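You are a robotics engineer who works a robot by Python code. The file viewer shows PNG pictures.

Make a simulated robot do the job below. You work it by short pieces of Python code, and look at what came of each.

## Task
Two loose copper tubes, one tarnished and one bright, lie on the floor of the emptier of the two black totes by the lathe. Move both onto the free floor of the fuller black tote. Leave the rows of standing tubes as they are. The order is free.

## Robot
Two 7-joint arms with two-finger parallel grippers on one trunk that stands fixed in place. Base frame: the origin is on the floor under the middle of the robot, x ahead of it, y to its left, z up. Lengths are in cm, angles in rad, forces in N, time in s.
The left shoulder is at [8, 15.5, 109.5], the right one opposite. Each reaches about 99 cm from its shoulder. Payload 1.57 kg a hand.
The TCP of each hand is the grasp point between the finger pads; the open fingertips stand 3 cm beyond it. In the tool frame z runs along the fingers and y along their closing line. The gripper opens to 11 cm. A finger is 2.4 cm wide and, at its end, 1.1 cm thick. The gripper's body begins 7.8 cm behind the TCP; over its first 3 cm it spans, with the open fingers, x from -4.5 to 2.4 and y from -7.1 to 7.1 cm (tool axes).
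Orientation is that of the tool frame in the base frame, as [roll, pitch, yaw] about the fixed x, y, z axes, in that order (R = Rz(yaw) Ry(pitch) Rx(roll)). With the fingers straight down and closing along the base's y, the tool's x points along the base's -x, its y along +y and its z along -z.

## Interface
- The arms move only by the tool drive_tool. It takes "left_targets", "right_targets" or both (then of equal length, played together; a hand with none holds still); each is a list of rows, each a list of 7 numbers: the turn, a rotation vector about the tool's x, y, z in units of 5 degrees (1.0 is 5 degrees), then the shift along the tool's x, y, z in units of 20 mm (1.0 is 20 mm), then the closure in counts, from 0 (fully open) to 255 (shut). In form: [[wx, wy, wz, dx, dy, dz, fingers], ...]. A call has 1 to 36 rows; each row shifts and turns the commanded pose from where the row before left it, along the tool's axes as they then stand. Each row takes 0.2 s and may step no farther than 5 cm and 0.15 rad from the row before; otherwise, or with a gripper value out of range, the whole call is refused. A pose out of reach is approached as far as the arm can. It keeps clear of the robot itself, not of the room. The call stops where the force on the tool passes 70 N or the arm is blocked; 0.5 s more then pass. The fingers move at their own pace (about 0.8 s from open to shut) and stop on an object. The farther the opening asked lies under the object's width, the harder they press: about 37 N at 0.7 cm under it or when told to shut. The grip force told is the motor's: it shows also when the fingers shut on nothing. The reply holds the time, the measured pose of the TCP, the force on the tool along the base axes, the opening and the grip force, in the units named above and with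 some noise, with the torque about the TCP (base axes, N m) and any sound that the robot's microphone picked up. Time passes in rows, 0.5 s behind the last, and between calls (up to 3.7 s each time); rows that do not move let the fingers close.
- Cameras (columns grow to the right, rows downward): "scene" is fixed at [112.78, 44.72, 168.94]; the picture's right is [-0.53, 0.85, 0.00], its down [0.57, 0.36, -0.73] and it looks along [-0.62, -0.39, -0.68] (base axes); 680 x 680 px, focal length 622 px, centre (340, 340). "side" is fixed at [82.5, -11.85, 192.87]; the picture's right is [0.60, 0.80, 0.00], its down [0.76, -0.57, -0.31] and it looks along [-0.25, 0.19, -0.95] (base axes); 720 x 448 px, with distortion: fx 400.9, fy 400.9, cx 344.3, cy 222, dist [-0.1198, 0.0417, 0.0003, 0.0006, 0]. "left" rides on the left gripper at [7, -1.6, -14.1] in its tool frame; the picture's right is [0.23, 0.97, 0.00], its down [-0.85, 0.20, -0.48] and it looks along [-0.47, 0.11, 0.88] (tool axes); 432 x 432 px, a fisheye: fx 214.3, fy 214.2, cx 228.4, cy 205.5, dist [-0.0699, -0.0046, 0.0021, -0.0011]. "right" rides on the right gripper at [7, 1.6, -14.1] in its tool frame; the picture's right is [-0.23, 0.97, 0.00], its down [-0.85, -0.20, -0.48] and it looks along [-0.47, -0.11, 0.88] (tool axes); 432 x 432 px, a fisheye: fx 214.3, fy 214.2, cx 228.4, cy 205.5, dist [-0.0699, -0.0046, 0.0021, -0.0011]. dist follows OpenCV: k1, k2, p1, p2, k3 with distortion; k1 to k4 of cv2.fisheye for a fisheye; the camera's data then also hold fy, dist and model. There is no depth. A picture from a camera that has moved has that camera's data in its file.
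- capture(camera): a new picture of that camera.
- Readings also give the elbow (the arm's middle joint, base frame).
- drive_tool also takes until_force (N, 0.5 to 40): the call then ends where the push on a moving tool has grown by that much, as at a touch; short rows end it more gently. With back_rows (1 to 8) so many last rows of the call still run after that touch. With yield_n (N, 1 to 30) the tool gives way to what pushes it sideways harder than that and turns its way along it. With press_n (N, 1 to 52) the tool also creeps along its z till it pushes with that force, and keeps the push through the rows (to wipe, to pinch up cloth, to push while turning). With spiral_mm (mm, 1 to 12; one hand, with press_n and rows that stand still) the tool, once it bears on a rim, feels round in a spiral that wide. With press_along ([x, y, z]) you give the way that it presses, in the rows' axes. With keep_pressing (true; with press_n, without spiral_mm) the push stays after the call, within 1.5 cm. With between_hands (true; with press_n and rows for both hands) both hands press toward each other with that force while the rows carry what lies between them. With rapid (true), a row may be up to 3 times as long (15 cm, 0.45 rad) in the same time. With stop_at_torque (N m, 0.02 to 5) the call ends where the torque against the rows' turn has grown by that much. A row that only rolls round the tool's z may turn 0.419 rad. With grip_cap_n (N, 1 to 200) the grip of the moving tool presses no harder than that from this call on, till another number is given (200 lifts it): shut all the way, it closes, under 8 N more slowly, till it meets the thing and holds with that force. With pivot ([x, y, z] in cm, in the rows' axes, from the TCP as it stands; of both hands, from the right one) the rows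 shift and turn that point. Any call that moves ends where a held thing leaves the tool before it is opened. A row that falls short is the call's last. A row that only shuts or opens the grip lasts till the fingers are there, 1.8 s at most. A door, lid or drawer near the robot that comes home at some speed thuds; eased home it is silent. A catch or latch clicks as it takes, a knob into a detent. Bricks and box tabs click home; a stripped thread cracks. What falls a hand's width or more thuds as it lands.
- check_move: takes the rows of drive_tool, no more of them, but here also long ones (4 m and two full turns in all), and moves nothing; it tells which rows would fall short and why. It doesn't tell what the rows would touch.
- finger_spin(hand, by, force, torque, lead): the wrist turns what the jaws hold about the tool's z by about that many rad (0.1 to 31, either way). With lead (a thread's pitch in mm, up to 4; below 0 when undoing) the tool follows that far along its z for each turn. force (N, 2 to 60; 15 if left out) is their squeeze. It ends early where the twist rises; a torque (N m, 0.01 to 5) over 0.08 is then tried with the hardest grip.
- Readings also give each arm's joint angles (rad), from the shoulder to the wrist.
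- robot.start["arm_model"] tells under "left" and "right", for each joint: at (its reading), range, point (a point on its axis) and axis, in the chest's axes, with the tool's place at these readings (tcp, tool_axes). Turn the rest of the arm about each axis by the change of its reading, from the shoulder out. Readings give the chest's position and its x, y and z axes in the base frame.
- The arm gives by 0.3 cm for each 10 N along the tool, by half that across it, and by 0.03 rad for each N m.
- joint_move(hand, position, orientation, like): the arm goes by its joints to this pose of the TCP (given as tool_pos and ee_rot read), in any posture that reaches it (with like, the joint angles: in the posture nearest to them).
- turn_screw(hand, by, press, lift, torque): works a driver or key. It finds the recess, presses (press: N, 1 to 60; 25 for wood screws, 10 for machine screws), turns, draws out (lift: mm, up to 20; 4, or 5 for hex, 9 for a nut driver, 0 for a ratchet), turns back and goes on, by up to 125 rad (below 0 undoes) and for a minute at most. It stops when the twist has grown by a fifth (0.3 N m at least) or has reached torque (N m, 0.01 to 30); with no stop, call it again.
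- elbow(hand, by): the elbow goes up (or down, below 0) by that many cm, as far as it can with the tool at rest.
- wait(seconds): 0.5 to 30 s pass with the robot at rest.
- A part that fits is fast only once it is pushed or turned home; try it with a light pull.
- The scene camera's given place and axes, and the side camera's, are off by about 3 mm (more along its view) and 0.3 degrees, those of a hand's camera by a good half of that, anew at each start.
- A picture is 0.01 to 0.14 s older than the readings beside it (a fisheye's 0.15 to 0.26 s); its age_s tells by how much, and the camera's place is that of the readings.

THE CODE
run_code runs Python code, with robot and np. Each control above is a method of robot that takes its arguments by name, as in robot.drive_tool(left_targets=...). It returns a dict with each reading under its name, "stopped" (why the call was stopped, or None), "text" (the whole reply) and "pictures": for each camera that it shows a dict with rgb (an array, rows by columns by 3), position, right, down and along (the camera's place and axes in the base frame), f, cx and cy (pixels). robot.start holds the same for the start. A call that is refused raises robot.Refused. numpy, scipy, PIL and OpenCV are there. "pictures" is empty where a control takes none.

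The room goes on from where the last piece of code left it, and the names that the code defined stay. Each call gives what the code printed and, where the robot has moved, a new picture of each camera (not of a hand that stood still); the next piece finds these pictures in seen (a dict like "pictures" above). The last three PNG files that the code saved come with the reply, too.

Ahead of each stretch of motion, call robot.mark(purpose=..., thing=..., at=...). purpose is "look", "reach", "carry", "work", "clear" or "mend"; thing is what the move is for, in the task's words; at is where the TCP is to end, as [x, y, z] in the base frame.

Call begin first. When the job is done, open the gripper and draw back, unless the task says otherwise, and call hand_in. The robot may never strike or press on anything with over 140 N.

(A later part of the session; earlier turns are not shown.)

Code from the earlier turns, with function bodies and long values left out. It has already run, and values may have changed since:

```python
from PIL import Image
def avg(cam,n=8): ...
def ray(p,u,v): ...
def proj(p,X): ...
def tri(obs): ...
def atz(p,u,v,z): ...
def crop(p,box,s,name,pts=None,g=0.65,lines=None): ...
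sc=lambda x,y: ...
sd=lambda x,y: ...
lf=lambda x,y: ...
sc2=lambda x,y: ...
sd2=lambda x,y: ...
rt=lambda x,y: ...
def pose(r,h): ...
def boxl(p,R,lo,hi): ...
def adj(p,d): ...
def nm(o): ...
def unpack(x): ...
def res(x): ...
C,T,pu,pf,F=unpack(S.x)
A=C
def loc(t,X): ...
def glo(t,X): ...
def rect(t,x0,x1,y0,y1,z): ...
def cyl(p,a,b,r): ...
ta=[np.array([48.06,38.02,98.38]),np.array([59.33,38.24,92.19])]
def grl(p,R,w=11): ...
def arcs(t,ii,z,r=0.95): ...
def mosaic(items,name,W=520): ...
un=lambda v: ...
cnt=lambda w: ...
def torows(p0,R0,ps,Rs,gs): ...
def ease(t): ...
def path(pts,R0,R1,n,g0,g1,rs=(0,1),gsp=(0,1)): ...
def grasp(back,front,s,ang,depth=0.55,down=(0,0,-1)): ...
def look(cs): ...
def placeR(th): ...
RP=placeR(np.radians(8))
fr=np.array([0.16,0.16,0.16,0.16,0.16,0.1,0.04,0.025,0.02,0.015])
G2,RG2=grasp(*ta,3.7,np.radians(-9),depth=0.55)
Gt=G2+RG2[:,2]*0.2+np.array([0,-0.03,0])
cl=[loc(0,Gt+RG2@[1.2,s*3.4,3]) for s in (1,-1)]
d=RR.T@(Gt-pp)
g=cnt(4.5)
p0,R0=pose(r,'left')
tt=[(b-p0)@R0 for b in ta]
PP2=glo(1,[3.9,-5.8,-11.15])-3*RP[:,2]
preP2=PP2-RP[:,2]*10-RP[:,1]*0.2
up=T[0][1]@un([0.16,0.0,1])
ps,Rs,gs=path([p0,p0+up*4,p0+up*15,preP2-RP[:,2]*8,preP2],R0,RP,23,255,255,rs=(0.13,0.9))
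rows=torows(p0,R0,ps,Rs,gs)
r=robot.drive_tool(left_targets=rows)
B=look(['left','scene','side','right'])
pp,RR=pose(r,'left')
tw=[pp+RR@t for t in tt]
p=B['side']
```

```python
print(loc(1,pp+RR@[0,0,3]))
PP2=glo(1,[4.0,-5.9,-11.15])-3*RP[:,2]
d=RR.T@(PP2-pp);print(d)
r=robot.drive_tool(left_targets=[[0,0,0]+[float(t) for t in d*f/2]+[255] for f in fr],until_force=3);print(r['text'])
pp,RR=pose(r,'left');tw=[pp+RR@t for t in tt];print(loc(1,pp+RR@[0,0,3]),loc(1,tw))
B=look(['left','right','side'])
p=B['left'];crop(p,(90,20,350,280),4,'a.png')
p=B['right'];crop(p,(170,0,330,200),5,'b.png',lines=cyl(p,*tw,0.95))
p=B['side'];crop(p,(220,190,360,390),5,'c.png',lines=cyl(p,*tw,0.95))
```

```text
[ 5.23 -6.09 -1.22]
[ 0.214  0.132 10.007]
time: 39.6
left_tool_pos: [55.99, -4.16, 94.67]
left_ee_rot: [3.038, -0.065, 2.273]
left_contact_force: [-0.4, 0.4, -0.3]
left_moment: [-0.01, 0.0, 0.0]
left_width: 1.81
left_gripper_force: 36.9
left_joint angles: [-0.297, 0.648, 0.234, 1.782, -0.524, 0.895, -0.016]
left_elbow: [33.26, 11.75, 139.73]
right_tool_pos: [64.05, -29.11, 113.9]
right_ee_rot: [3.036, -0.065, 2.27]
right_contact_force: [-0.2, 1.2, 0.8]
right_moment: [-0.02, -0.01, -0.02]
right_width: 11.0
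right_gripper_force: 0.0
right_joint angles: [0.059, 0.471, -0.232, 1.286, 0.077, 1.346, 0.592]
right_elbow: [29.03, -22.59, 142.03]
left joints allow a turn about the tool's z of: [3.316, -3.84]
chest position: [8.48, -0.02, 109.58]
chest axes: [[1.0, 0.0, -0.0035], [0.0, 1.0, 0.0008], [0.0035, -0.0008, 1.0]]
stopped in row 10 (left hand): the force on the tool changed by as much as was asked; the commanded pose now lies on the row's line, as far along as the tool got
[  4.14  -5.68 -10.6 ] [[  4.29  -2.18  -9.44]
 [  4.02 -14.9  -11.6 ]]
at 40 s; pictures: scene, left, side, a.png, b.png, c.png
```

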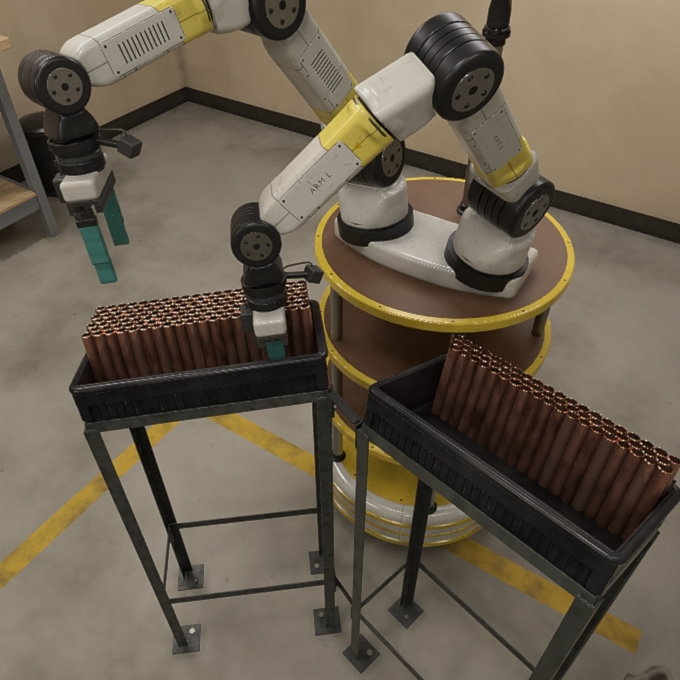

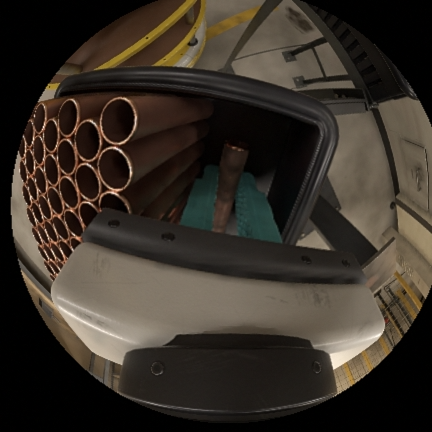

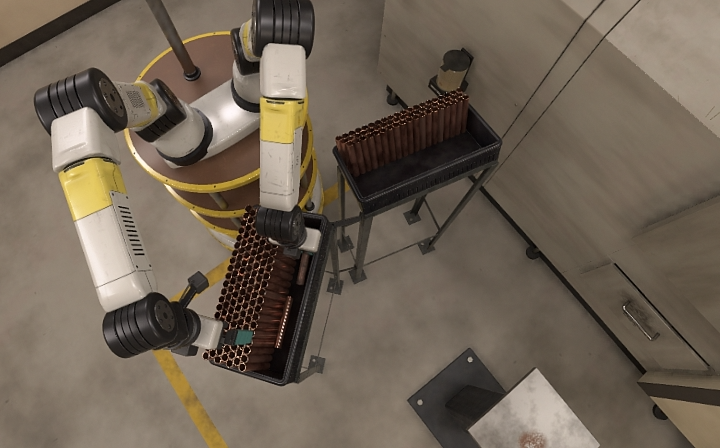

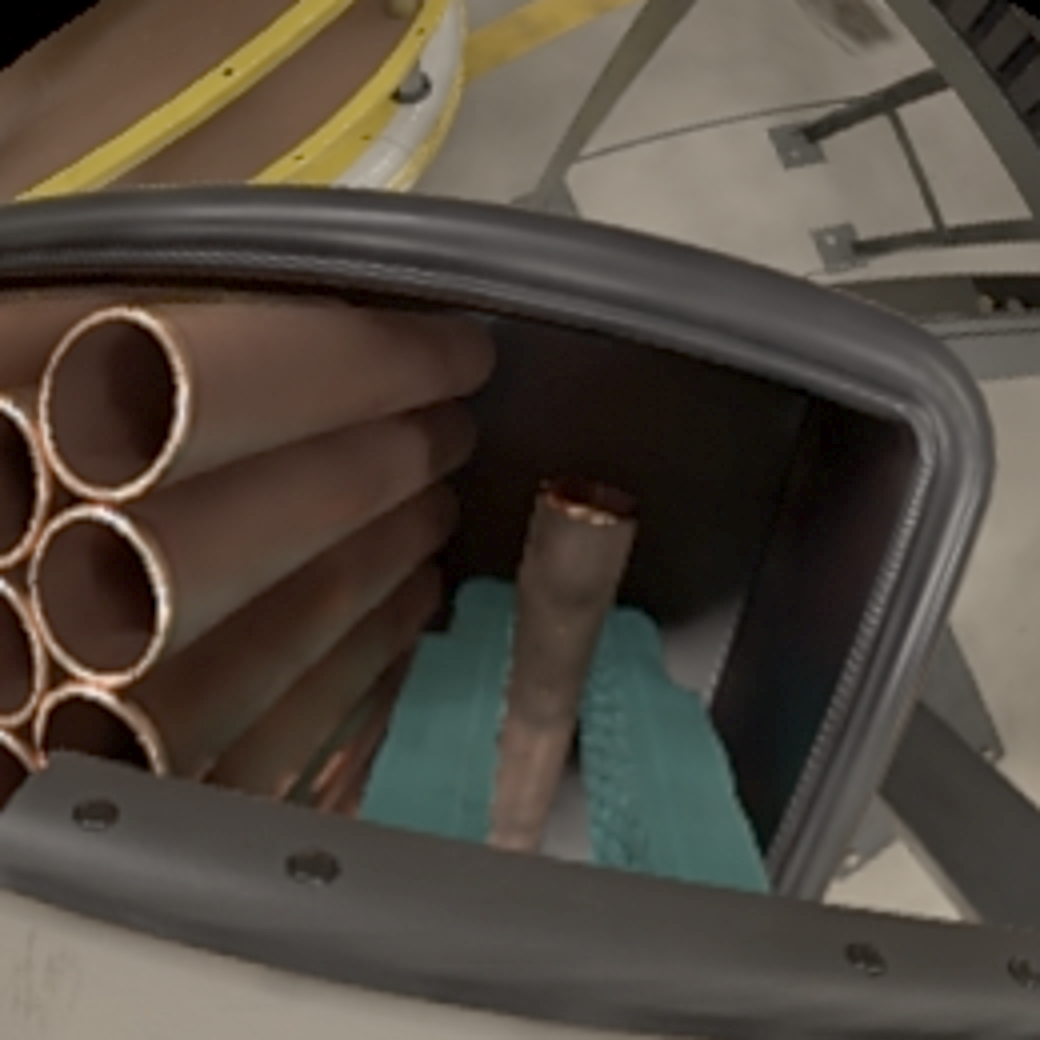

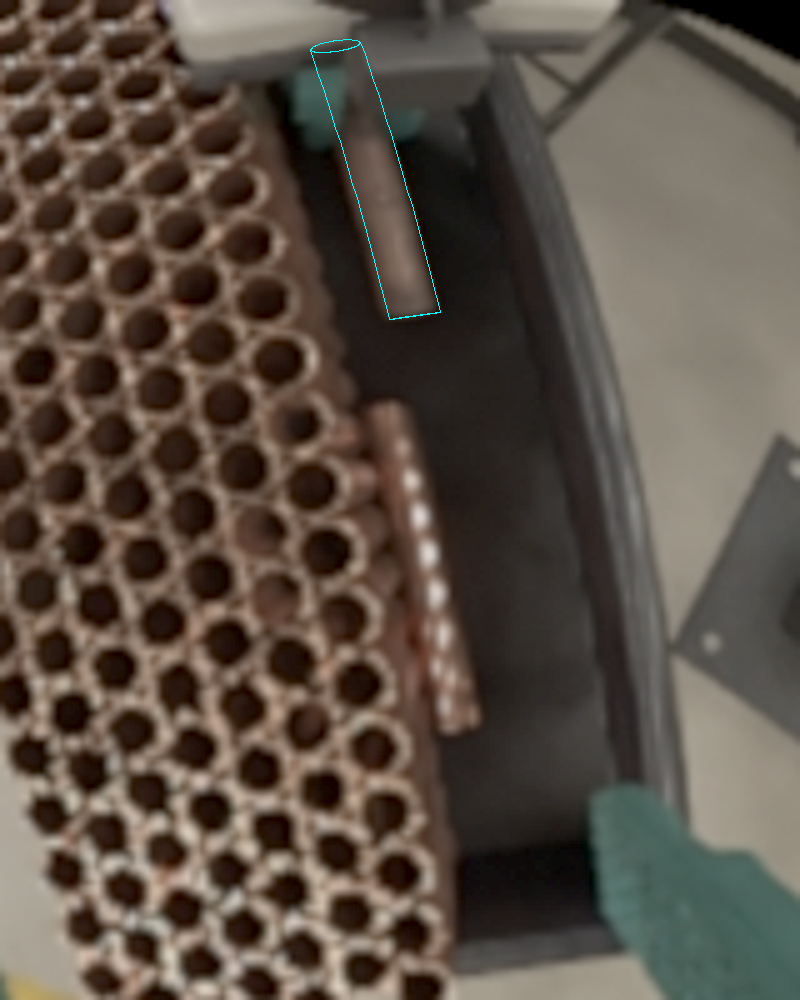

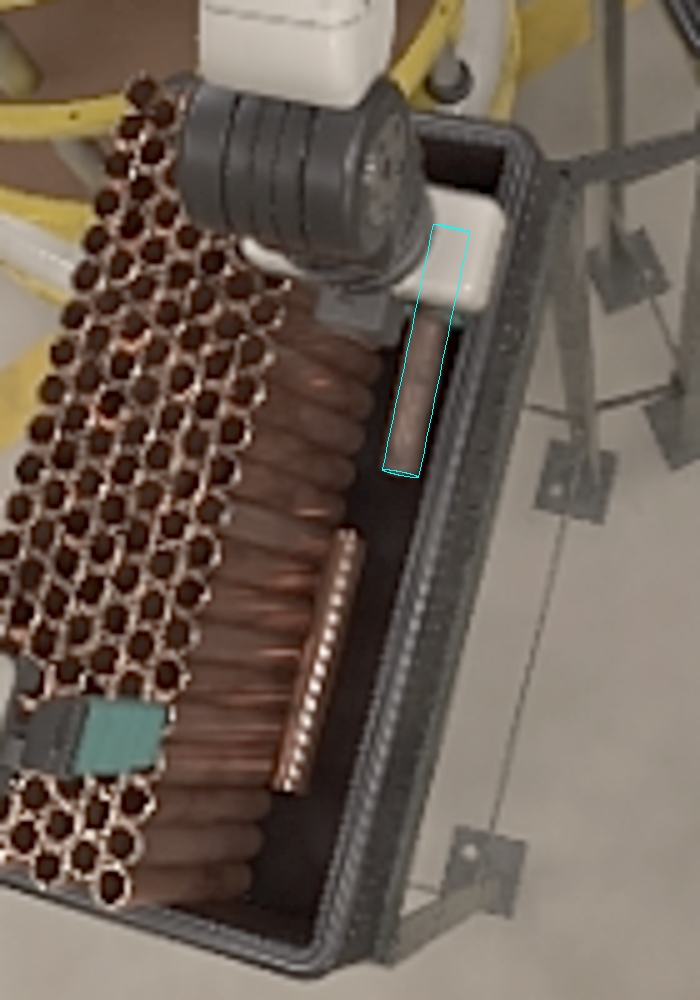

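```python
homeL=np.array([52,6,118.0])
robot.mark(purpose='clear',thing='tarnished copper tube',at=[float(t) for t in homeL])
g=cnt(2.6)
r=robot.drive_tool(left_targets=[[0,0,0,0,0,0,g]]);print(r['text'])
assert not r['stopped'] and r['left_width']>2.4
p0,R0=pose(r,'left')
ps,Rs,gs=path([p0,p0-R0[:,2]*6,p0-R0[:,2]*20,homeL],R0,R0,15,g,0,gsp=(0.5,0.95))
r=robot.drive_tool(left_targets=torows(p0,R0,ps,Rs,gs));print(r['text'])
B=look(['left','right','side','scene'])
p=B['right'];crop(p,(130,0,330,220),4.5,'a.png')
p=B['side'];crop(p,(190,80,520,400),3.2,'b.png',lines=cyl(p,glo(1,[1.95,-2.5,-11.9]),glo(1,[1.95,-15.5,-11.9]),0.95))
df=lambda c:np.clip(np.abs(B[c]['rgb'].astype(int)-A[c]['rgb']).max(2)*3,0,255).astype(np.uint8)
Image.fromarray(np.vstack([df('scene')[240:],df('side')[:,:680]])).save('c.png')
```

```text
time: 40.3
left_tool_pos: [55.94, -4.23, 94.64]
left_ee_rot: [3.038, -0.066, 2.273]
left_contact_force: [0.4, 0.3, -0.9]
left_mean force: [0.01, 0.3, -0.06]
left_moment: [0.01, -0.01, 0.0]
left_width: 2.62
left_gripper_force: 0.0
left_joint angles: [-0.298, 0.651, 0.234, 1.777, -0.524, 0.901, -0.016]
left_elbow: [33.2, 11.39, 139.39]
right_tool_pos: [64.05, -29.11, 113.91]
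right_ee_rot: [3.035, -0.065, 2.27]
right_contact_force: [0.7, -0.4, 0.0]
right_mean force: [0.01, -0.08, -0.27]
right_moment: [-0.01, 0.02, 0.03]
right_width: 11.0
right_gripper_force: 0.1
right_joint angles: [0.059, 0.469, -0.232, 1.286, 0.077, 1.346, 0.592]
right_elbow: [29.03, -22.59, 142.03]
left joints allow a turn about the tool's z of: [3.316, -3.84]
chest position: [8.48, -0.02, 109.58]
chest axes: [[1.0, 0.0, -0.0035], [0.0, 1.0, 0.0008], [0.0035, -0.0008, 1.0]]
time: 43.8
left_tool_pos: [52.07, 6.07, 117.99]
left_ee_rot: [3.044, -0.064, 2.28]
left_contact_force: [-0.2, 0.3, -0.5]
left_moment: [0.0, -0.01, 0.01]
left_width: 10.98
left_gripper_force: 0.0
left_joint angles: [-0.155, 0.215, 0.267, 1.677, -0.326, 1.349, -0.361]
left_elbow: [19.79, 18.84, 146.82]
right_tool_pos: [64.05, -29.07, 113.91]
right_ee_rot: [3.036, -0.065, 2.27]
right_contact_force: [-0.3, -0.2, -0.4]
right_moment: [0.03, -0.01, 0.0]
right_width: 11.0
right_gripper_force: 0.1
right_joint angles: [0.059, 0.471, -0.232, 1.285, 0.077, 1.346, 0.592]
right_elbow: [29.33, -23.09, 141.95]
left joints allow a turn about the tool's z of: [2.793, -3.491]
chest position: [8.44, 0.01, 109.58]
chest axes: [[1.0, 0.0, -0.0032], [0.0, 1.0, 0.0005], [0.0032, -0.0005, 1.0]]
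at 44 s; pictures: scene, left, side, a.png, b.png, c.png
```

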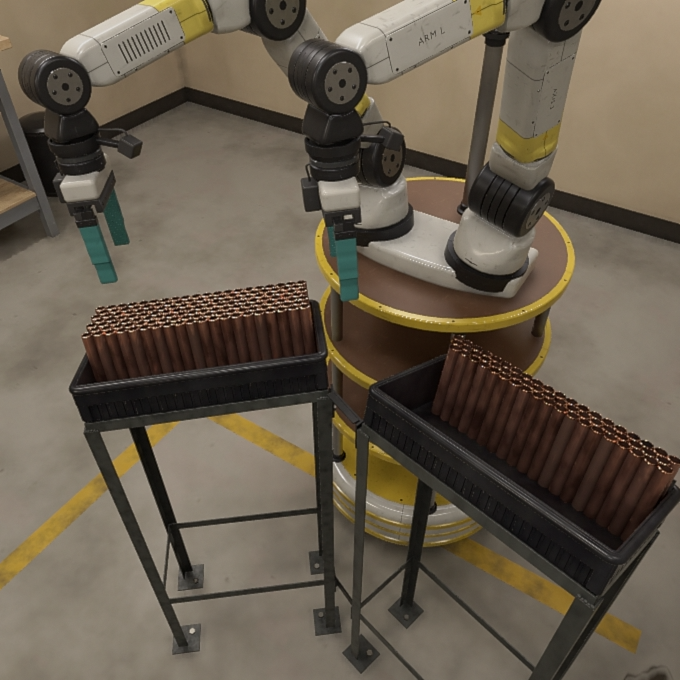

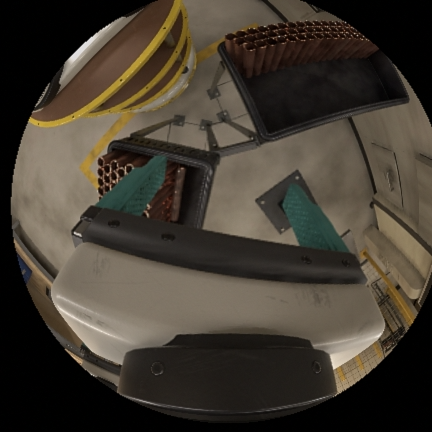

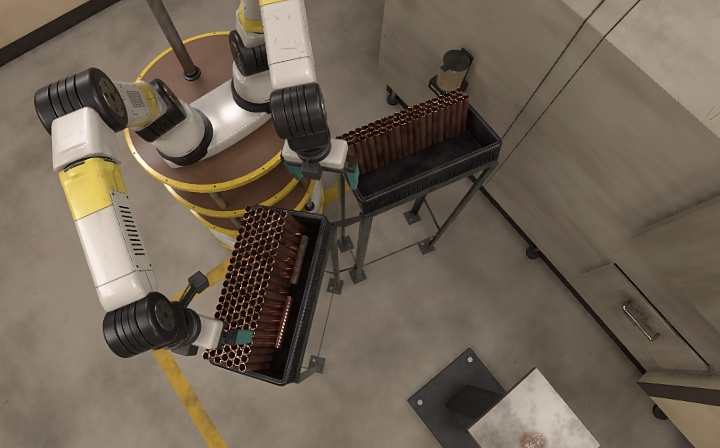

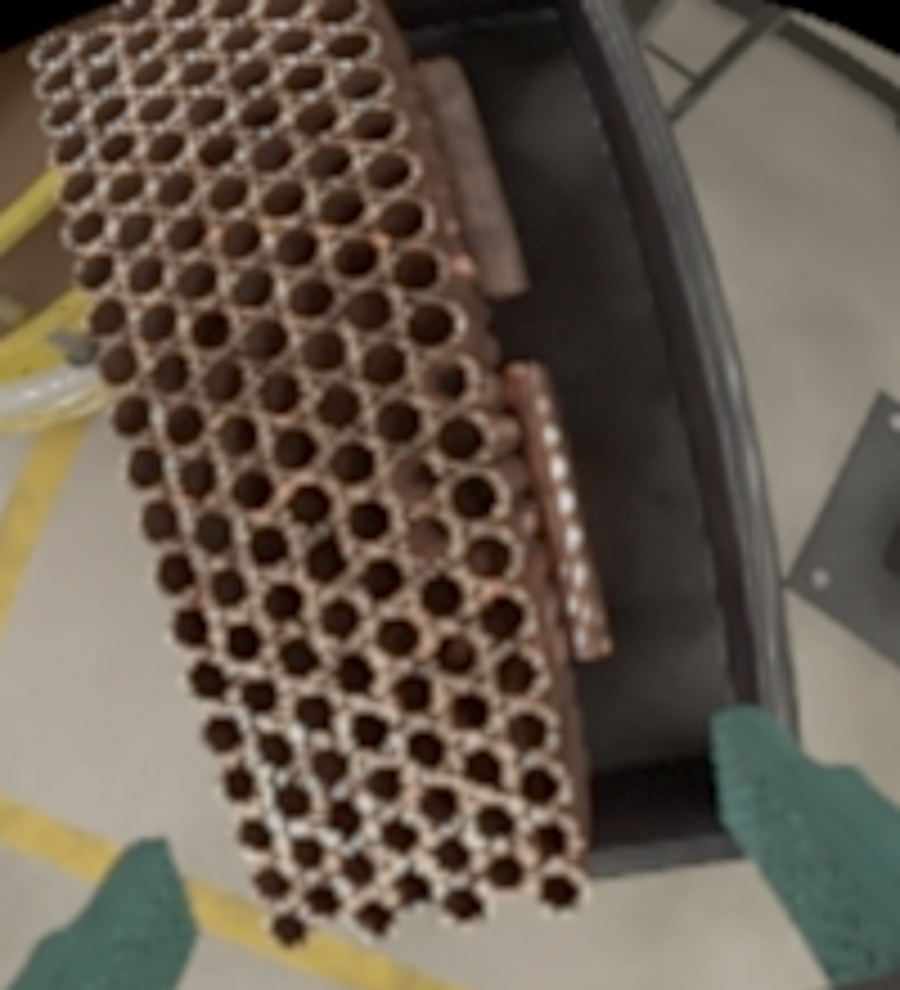

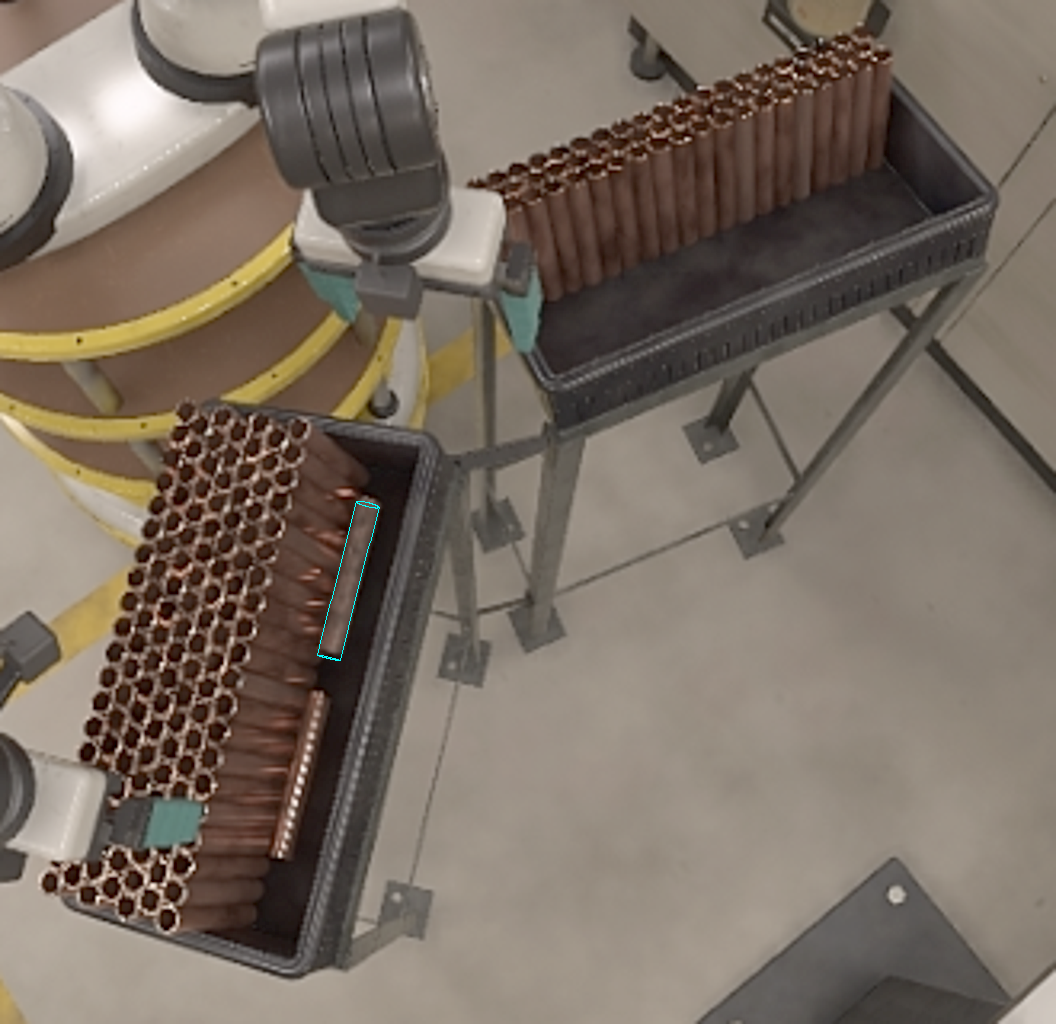

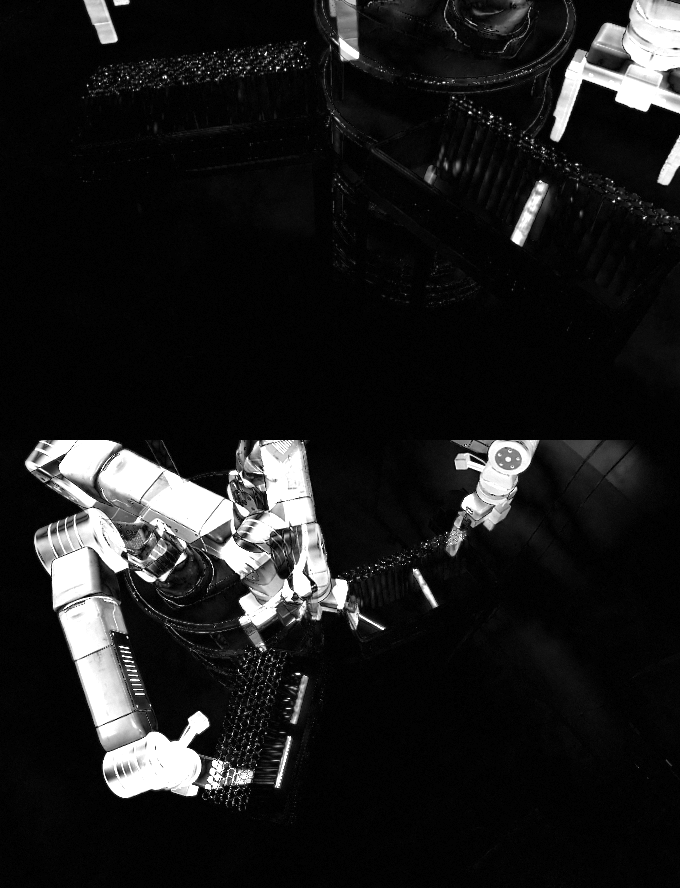

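Request:
hand_in()

```text
Handed in.
```

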